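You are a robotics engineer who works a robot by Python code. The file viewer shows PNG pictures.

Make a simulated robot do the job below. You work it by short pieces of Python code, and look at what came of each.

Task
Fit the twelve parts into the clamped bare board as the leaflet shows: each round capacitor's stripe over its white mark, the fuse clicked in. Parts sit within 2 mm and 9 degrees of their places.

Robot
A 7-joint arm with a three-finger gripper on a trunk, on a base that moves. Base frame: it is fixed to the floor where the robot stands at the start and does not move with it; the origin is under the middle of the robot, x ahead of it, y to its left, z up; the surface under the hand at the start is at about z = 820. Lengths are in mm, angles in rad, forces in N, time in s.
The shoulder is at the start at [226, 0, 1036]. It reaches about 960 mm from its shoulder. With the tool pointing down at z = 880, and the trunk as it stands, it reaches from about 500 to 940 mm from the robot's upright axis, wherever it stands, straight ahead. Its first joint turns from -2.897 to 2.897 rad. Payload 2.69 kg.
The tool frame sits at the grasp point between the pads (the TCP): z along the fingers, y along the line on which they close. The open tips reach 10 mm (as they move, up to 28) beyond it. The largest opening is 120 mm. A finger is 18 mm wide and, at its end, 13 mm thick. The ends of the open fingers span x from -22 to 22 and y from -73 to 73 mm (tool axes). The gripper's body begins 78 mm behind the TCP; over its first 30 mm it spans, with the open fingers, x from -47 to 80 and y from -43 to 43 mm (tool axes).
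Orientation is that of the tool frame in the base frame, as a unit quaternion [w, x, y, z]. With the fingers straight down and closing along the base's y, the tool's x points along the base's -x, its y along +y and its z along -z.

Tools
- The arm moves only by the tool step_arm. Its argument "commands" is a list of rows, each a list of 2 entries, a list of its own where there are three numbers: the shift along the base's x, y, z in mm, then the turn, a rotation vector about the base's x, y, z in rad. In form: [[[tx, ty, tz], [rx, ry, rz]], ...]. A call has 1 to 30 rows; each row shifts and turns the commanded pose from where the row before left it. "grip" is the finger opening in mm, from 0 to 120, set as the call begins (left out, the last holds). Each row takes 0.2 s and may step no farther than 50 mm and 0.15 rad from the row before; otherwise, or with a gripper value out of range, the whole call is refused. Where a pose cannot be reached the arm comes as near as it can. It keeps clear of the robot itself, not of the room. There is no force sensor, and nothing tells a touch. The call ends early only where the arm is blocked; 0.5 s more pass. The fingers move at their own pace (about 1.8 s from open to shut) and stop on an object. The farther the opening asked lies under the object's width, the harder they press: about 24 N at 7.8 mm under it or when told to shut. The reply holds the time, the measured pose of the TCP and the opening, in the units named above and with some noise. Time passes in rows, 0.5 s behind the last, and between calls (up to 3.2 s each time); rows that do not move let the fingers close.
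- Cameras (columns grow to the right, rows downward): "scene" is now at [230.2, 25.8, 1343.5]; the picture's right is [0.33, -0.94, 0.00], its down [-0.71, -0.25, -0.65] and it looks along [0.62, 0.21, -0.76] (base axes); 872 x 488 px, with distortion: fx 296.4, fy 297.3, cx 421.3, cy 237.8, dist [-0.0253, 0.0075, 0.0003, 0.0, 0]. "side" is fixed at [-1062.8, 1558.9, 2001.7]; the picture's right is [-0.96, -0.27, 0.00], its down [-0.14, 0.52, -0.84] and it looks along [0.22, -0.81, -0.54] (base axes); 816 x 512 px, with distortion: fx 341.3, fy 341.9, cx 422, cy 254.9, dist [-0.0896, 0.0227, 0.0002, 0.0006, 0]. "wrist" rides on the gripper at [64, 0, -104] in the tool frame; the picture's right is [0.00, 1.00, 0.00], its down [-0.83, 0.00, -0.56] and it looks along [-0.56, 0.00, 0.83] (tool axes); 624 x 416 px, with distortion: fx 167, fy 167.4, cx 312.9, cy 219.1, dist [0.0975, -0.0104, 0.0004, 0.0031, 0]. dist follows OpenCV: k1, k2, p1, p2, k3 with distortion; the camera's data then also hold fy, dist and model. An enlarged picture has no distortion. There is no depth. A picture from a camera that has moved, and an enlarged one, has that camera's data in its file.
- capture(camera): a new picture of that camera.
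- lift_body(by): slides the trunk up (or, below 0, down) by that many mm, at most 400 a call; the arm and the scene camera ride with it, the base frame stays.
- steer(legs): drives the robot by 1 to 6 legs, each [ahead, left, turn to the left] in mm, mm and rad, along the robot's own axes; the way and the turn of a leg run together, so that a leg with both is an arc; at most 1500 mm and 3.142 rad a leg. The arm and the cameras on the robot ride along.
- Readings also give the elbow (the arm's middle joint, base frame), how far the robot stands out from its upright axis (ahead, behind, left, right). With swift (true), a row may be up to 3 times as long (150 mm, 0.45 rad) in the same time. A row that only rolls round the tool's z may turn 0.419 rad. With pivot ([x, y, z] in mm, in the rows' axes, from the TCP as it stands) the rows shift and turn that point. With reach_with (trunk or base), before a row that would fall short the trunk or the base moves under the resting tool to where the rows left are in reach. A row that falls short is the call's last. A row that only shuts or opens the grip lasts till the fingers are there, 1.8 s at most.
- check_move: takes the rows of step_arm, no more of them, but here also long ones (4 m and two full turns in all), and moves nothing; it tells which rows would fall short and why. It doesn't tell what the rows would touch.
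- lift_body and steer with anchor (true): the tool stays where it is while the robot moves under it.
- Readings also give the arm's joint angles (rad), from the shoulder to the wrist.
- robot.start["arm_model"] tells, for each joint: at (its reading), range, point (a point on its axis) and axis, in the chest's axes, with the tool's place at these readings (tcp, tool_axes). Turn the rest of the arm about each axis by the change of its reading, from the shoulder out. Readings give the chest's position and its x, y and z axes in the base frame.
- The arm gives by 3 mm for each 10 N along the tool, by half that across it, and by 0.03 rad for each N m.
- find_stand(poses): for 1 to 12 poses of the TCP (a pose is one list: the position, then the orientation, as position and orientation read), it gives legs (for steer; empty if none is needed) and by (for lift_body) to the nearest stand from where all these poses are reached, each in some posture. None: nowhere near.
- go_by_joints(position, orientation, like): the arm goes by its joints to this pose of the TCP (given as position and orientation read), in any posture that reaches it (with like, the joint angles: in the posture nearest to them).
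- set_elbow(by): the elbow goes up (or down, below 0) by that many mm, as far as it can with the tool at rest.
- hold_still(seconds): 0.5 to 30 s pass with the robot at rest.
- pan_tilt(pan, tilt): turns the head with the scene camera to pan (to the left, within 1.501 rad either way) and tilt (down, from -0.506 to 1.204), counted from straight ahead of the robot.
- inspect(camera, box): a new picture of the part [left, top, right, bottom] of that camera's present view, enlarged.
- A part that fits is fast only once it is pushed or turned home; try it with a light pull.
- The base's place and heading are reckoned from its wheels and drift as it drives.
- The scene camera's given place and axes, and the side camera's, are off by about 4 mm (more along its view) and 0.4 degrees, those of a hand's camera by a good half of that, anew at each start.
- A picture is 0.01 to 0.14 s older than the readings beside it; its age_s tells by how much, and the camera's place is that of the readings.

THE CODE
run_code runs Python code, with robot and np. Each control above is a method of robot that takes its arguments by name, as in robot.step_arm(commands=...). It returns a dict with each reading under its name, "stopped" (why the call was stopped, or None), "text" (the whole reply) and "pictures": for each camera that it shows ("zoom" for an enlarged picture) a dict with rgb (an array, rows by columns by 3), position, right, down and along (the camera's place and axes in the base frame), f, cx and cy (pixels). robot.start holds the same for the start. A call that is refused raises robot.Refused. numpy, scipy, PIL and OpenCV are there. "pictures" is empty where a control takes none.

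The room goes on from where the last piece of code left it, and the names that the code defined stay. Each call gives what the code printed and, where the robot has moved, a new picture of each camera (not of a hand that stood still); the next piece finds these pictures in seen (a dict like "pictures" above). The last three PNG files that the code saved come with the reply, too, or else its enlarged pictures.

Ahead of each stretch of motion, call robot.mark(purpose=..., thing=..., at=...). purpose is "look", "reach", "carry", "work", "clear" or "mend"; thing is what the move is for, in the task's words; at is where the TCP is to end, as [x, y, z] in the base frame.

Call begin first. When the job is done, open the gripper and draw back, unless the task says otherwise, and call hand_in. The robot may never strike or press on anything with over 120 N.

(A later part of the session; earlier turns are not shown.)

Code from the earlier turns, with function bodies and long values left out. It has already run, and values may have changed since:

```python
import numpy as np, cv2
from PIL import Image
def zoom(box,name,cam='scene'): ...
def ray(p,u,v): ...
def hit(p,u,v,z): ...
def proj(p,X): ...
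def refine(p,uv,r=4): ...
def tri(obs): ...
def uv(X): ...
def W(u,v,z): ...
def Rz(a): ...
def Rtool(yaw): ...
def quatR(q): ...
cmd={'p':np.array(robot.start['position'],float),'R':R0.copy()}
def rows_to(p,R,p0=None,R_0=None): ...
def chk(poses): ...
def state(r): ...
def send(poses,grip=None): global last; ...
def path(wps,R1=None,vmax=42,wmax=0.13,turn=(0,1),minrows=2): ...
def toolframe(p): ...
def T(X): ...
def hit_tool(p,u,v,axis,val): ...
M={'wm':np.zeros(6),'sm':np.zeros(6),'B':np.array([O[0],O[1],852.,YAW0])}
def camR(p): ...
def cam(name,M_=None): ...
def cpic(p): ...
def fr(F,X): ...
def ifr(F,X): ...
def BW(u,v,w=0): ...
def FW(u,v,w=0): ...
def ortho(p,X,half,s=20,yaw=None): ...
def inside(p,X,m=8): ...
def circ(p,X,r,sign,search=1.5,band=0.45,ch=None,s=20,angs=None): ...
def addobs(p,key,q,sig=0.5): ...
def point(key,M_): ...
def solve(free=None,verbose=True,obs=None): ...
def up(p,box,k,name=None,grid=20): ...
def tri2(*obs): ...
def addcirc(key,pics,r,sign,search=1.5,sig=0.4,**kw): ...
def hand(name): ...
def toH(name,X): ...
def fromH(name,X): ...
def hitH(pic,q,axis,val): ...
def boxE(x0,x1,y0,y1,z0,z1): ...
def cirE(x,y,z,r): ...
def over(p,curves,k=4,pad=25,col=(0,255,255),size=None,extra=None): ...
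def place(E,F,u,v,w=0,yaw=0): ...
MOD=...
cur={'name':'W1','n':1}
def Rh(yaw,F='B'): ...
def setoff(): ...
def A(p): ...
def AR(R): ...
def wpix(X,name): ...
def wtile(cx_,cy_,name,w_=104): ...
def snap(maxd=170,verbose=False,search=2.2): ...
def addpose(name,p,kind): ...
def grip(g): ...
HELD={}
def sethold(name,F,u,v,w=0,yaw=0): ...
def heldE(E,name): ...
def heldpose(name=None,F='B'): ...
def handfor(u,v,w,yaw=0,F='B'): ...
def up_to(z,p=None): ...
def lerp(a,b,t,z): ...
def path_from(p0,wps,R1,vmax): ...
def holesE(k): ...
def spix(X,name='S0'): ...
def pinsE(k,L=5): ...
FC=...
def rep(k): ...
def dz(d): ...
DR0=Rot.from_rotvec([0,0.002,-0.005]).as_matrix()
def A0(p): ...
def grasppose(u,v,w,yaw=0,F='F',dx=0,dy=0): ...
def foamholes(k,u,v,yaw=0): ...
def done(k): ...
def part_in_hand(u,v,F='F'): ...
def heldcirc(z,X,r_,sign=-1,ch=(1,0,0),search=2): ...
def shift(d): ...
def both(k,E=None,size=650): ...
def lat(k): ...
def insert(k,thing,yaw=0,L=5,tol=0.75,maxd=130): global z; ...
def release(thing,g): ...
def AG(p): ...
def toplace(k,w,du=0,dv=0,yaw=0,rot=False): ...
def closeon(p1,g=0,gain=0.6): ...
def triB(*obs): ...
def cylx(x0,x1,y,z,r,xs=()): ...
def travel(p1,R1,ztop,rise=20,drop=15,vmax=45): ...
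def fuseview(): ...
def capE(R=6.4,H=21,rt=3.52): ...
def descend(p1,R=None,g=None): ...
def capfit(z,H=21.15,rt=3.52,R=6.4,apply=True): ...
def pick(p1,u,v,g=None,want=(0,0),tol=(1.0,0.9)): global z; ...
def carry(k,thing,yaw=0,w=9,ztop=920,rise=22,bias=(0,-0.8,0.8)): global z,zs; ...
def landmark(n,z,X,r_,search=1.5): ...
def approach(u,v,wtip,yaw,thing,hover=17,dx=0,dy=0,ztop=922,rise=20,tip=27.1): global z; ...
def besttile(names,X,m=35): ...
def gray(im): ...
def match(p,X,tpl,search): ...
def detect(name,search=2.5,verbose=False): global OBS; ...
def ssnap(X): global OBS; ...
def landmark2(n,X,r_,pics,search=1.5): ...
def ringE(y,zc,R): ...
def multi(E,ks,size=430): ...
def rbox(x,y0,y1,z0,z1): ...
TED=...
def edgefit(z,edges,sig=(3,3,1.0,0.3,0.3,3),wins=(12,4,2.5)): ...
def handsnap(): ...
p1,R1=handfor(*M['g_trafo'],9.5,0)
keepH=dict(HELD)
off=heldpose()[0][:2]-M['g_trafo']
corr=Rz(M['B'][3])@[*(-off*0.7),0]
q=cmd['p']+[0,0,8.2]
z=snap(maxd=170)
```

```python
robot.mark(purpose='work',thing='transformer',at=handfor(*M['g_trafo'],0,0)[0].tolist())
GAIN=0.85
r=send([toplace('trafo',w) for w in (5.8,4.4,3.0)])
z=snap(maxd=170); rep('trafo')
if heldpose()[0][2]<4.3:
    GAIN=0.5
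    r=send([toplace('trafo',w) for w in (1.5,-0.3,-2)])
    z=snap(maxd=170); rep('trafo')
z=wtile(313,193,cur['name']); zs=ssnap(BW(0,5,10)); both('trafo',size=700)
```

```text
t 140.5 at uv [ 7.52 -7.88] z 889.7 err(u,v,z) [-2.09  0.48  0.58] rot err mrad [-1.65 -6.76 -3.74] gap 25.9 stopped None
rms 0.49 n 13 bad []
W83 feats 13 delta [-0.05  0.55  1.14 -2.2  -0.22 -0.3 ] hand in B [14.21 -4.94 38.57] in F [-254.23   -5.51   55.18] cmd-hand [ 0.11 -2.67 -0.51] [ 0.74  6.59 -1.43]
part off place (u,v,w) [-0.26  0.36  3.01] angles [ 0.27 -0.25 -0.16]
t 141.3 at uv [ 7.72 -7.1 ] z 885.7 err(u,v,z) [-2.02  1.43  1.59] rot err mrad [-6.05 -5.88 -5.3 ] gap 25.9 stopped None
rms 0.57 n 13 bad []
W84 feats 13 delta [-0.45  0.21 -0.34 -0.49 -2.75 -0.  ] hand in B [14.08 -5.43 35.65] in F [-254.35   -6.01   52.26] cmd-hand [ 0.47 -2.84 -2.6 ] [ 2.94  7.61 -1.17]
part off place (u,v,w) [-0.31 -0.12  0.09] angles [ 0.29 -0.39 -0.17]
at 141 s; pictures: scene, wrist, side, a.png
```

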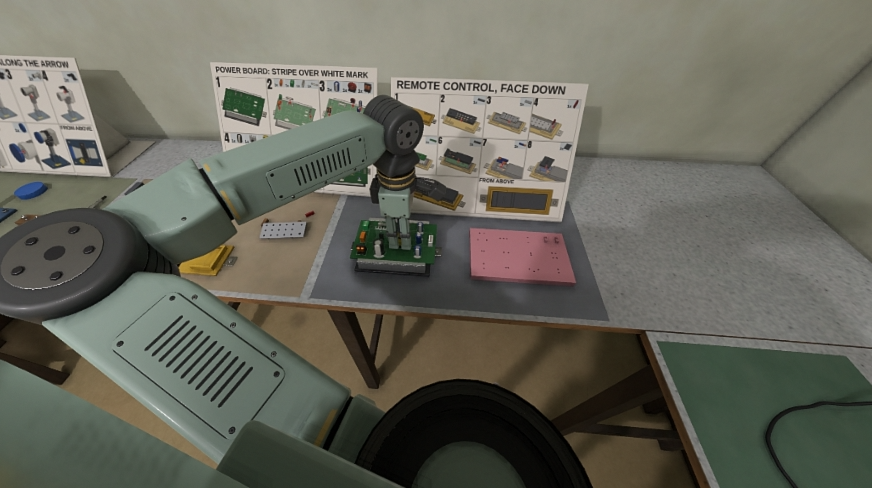

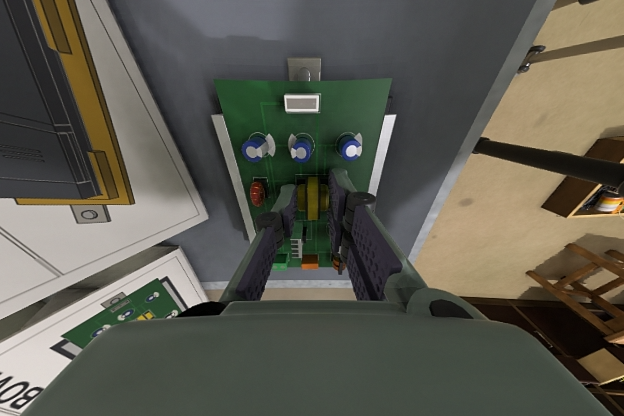

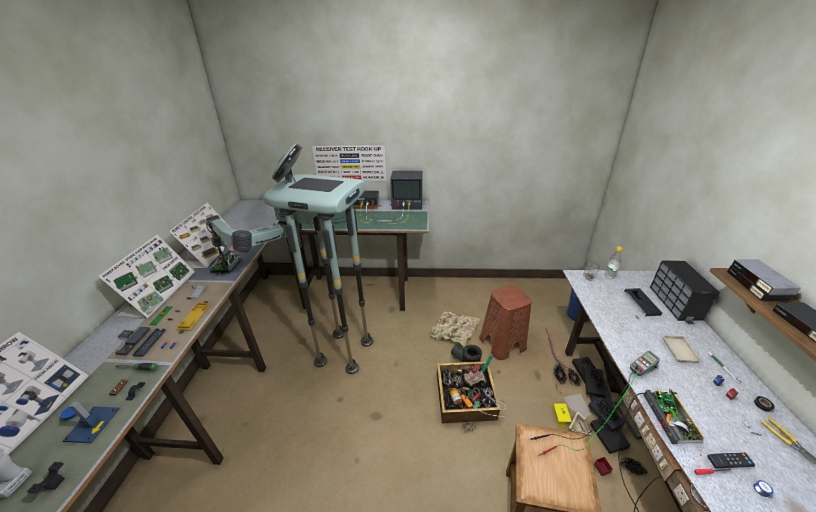

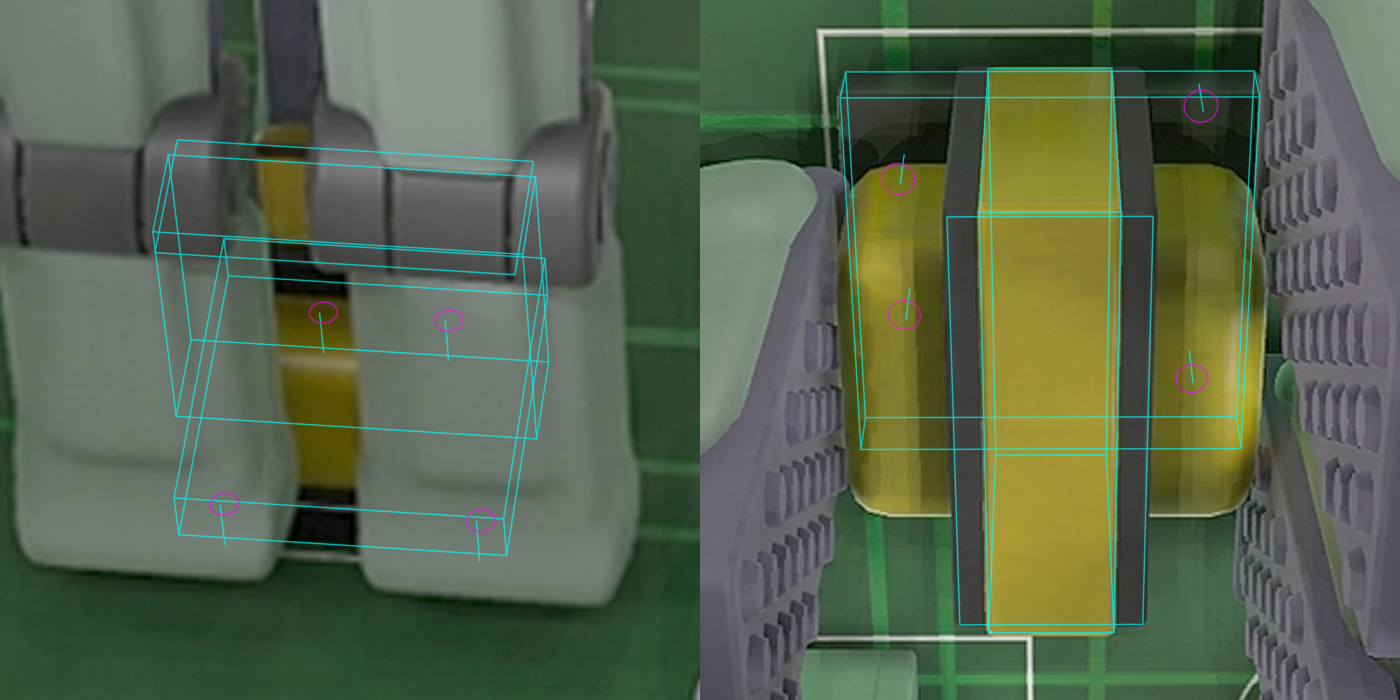

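```python
done('trafo')
pend=BW(60,-25,150)
robot.mark(purpose='clear',thing='transformer',at=pend.tolist())
send([dz(1.5)],grip=33)
send([dz(8),dz(24),dz(42)])
send(path([pend],vmax=30),grip=90)
z=snap(maxd=240); zs=ssnap(BW(0,5,10))
PL={'film':0,'term':0,'conn':0,'c1':0,'c2':np.pi,'c3':0,'tor':0,'choke':0,'big':0,'sink':0,'trafo':0}
ALL=sum([place(MOD[k],M['B'],*M['g_'+k],-0.15,y) for k,y in PL.items()],[])+place(MOD['fuse'],M['B'],*M['g_fuse'],6.7)
q=spix(BW(0,0,10)); zs2=zoom([int(q[0]-55),int(q[1]-33),int(q[0]+55),int(q[1]+33)],'a.png'); zs2['pose']=zs['pose']
Image.fromarray(over(zs2,ALL,k=2.2,pad=15)).save('b.png')
q=wpix(BW(0,0,10),cur['name']); zw=wtile(*q,cur['name'],210); Image.fromarray(over(zw,ALL,k=3,pad=15)).save('c.png')
```

```text
t 142.0 at uv [ 8.87 -8.23] z 886.1 err(u,v,z) [-0.87  0.31  0.49] rot err mrad [ 3.61 -3.24 -3.73] gap 33.2 stopped None
t 143.0 at uv [ 9.16 -8.3 ] z 927.4 err(u,v,z) [-0.58  0.23 -0.21] rot err mrad [ 2.38 -4.82 -3.74] gap 33.2 stopped None
t 144.2 at uv [ 51.98 -26.48] z 1004.3 err(u,v,z) [-0.87  1.24  3.24] rot err mrad [ 3.96 -6.05 -3.75] gap 90.0 stopped None
rms 0.31 n 24 bad []
W85 feats 24 delta [ 0.38  1.25  0.   -1.5  -1.21 -0.42] hand in B [ 57.66 -24.35 152.54] in F [-210.76  -24.91  169.15] cmd-hand [-0.04 -2.42 -2.54] [-6.19  7.43 -1.03]
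at 144 s; pictures: scene, wrist, side, a.png, b.png, c.png
```

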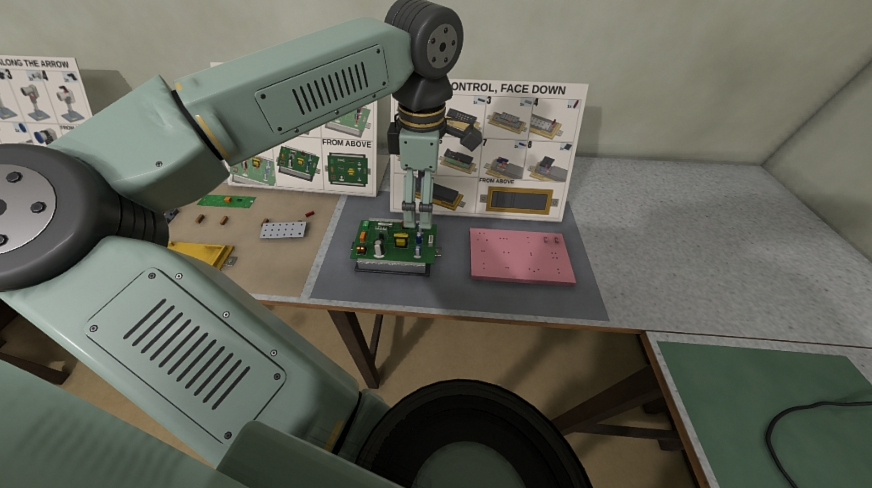

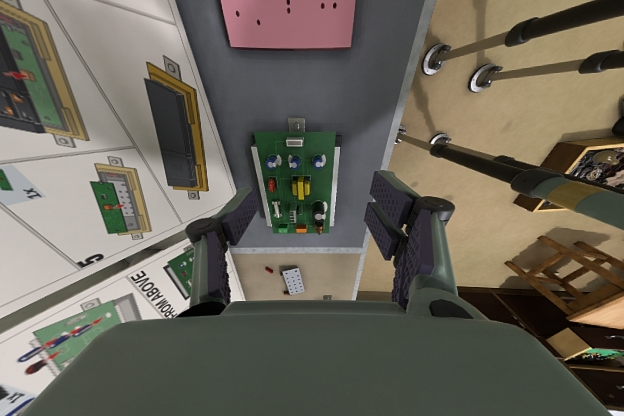

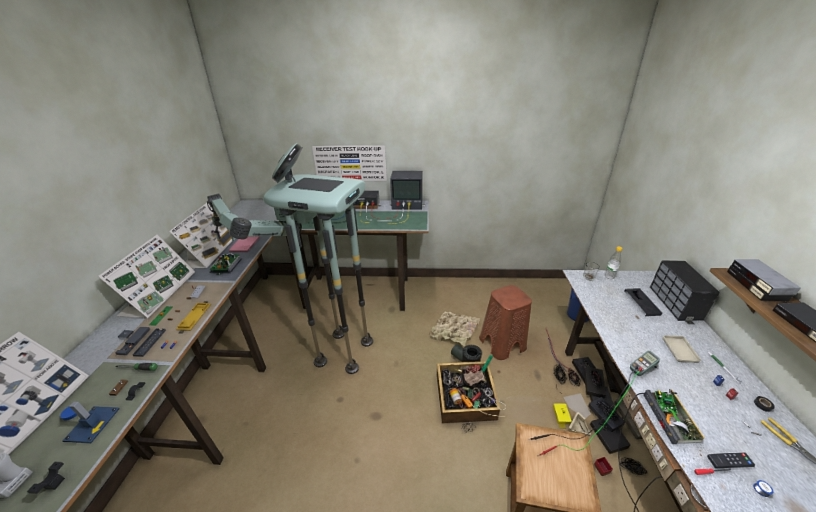

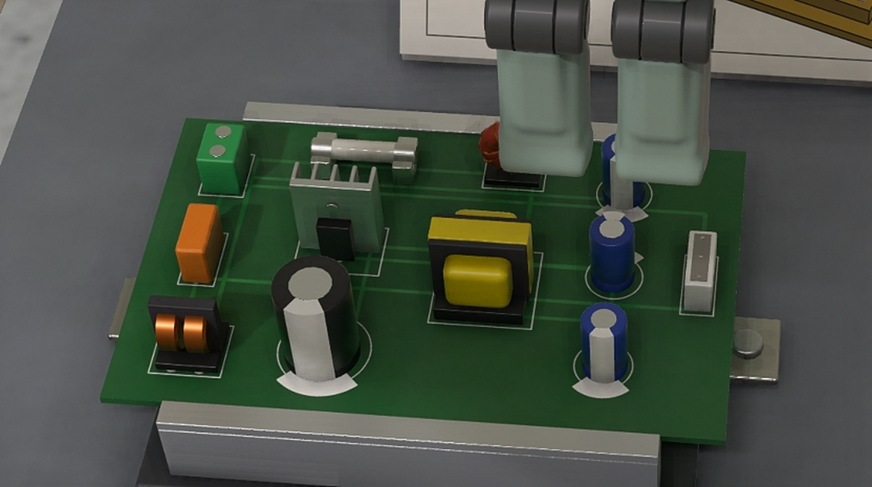

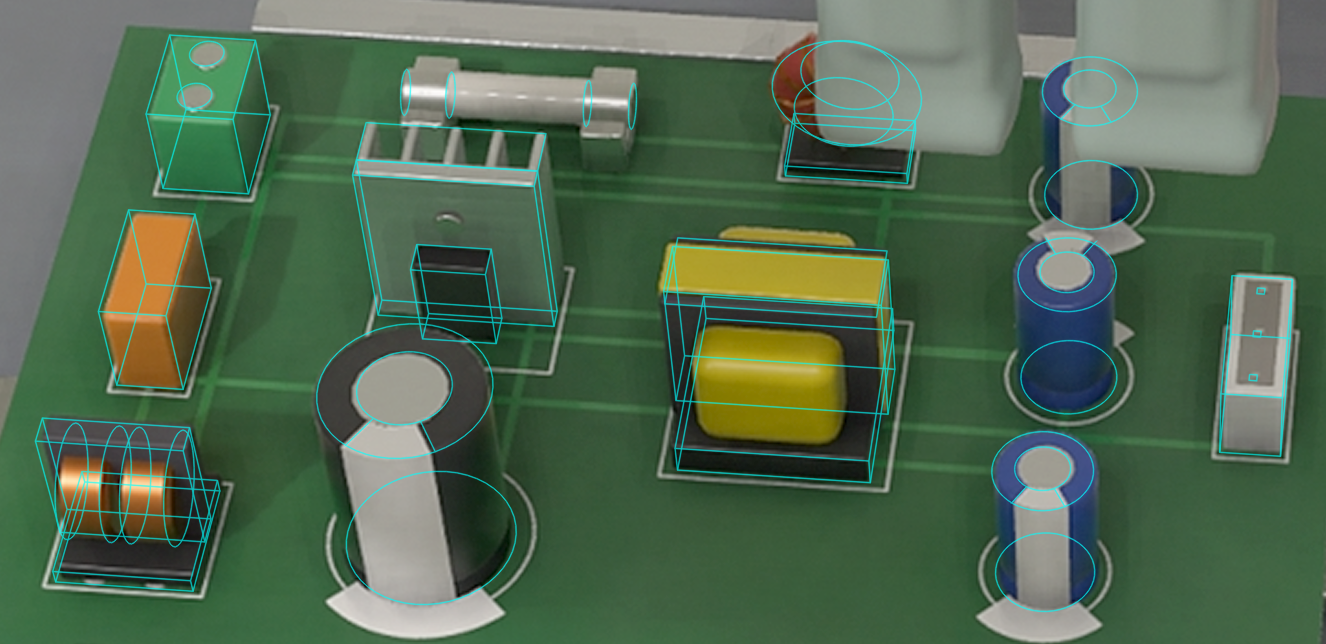

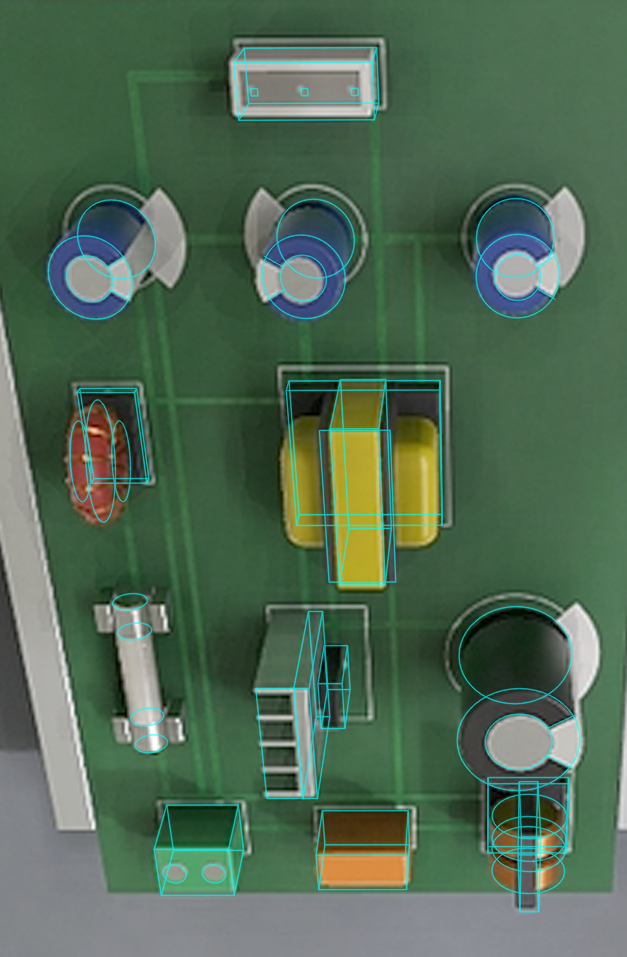

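```python
a=zoom([272,140,372,195],None); b=zoom([205,245,255,278],None,'side')
Image.fromarray(up(a,(0,0,436,300),3)).save('a.png'); Image.fromarray(b['rgb']).save('b.png')
```

```text
at 144 s; pictures: a.png, b.png
```

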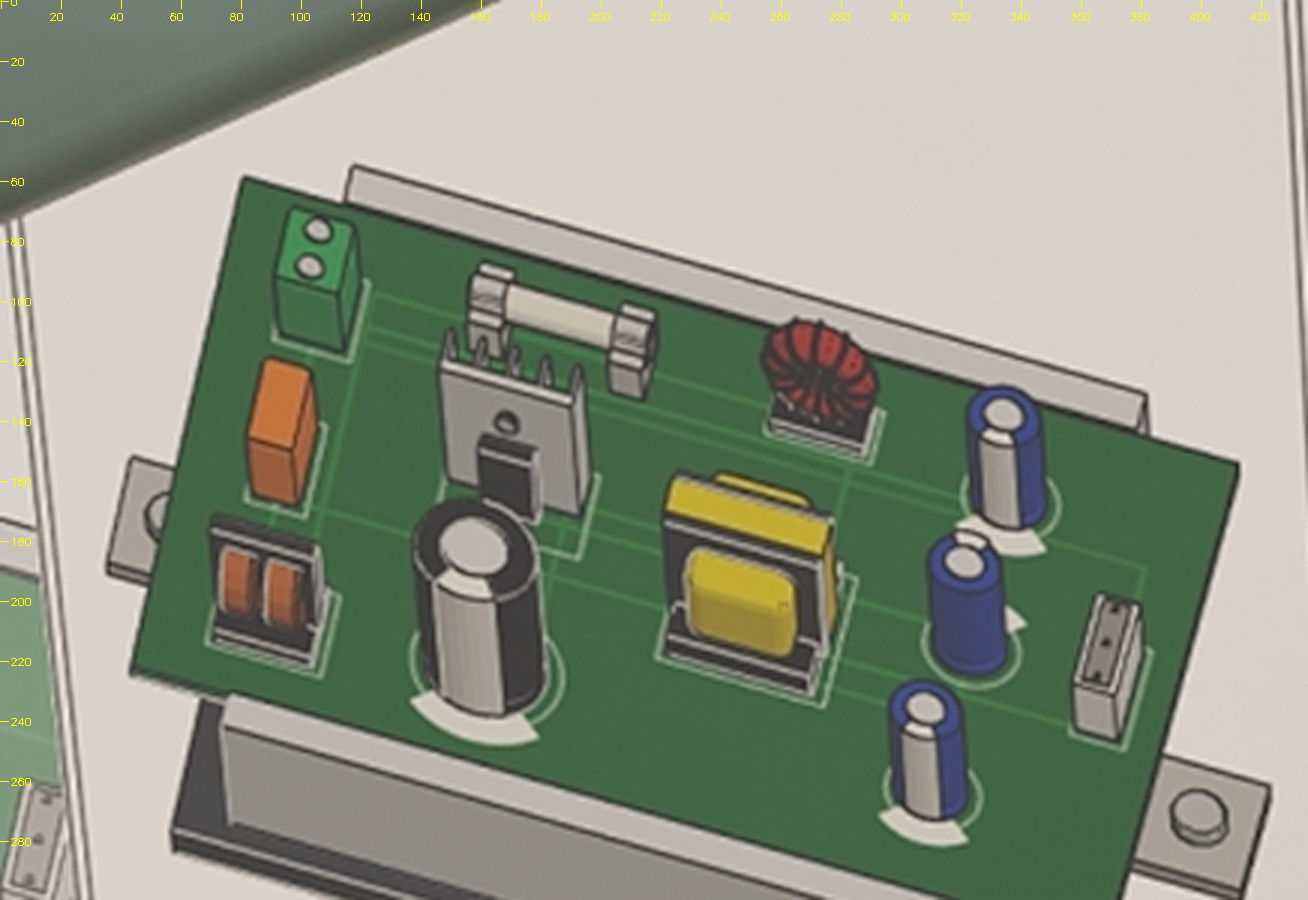

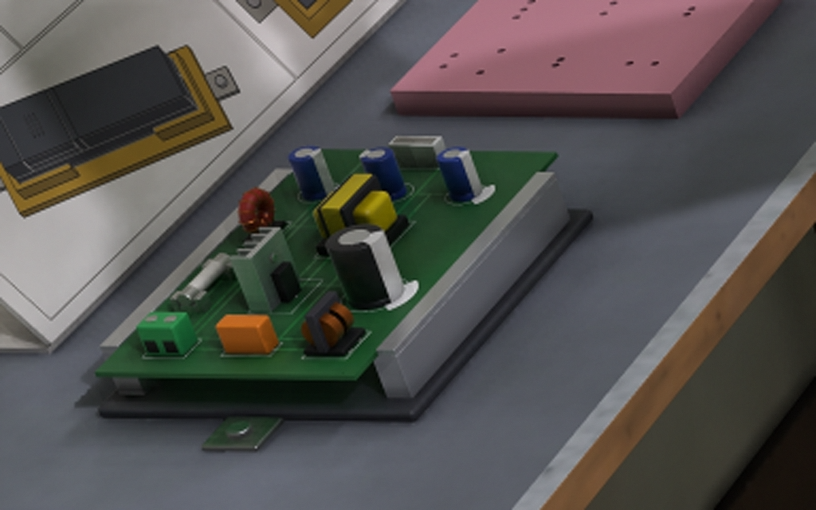

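Request:
hand_in()

```text
Handed in.
```

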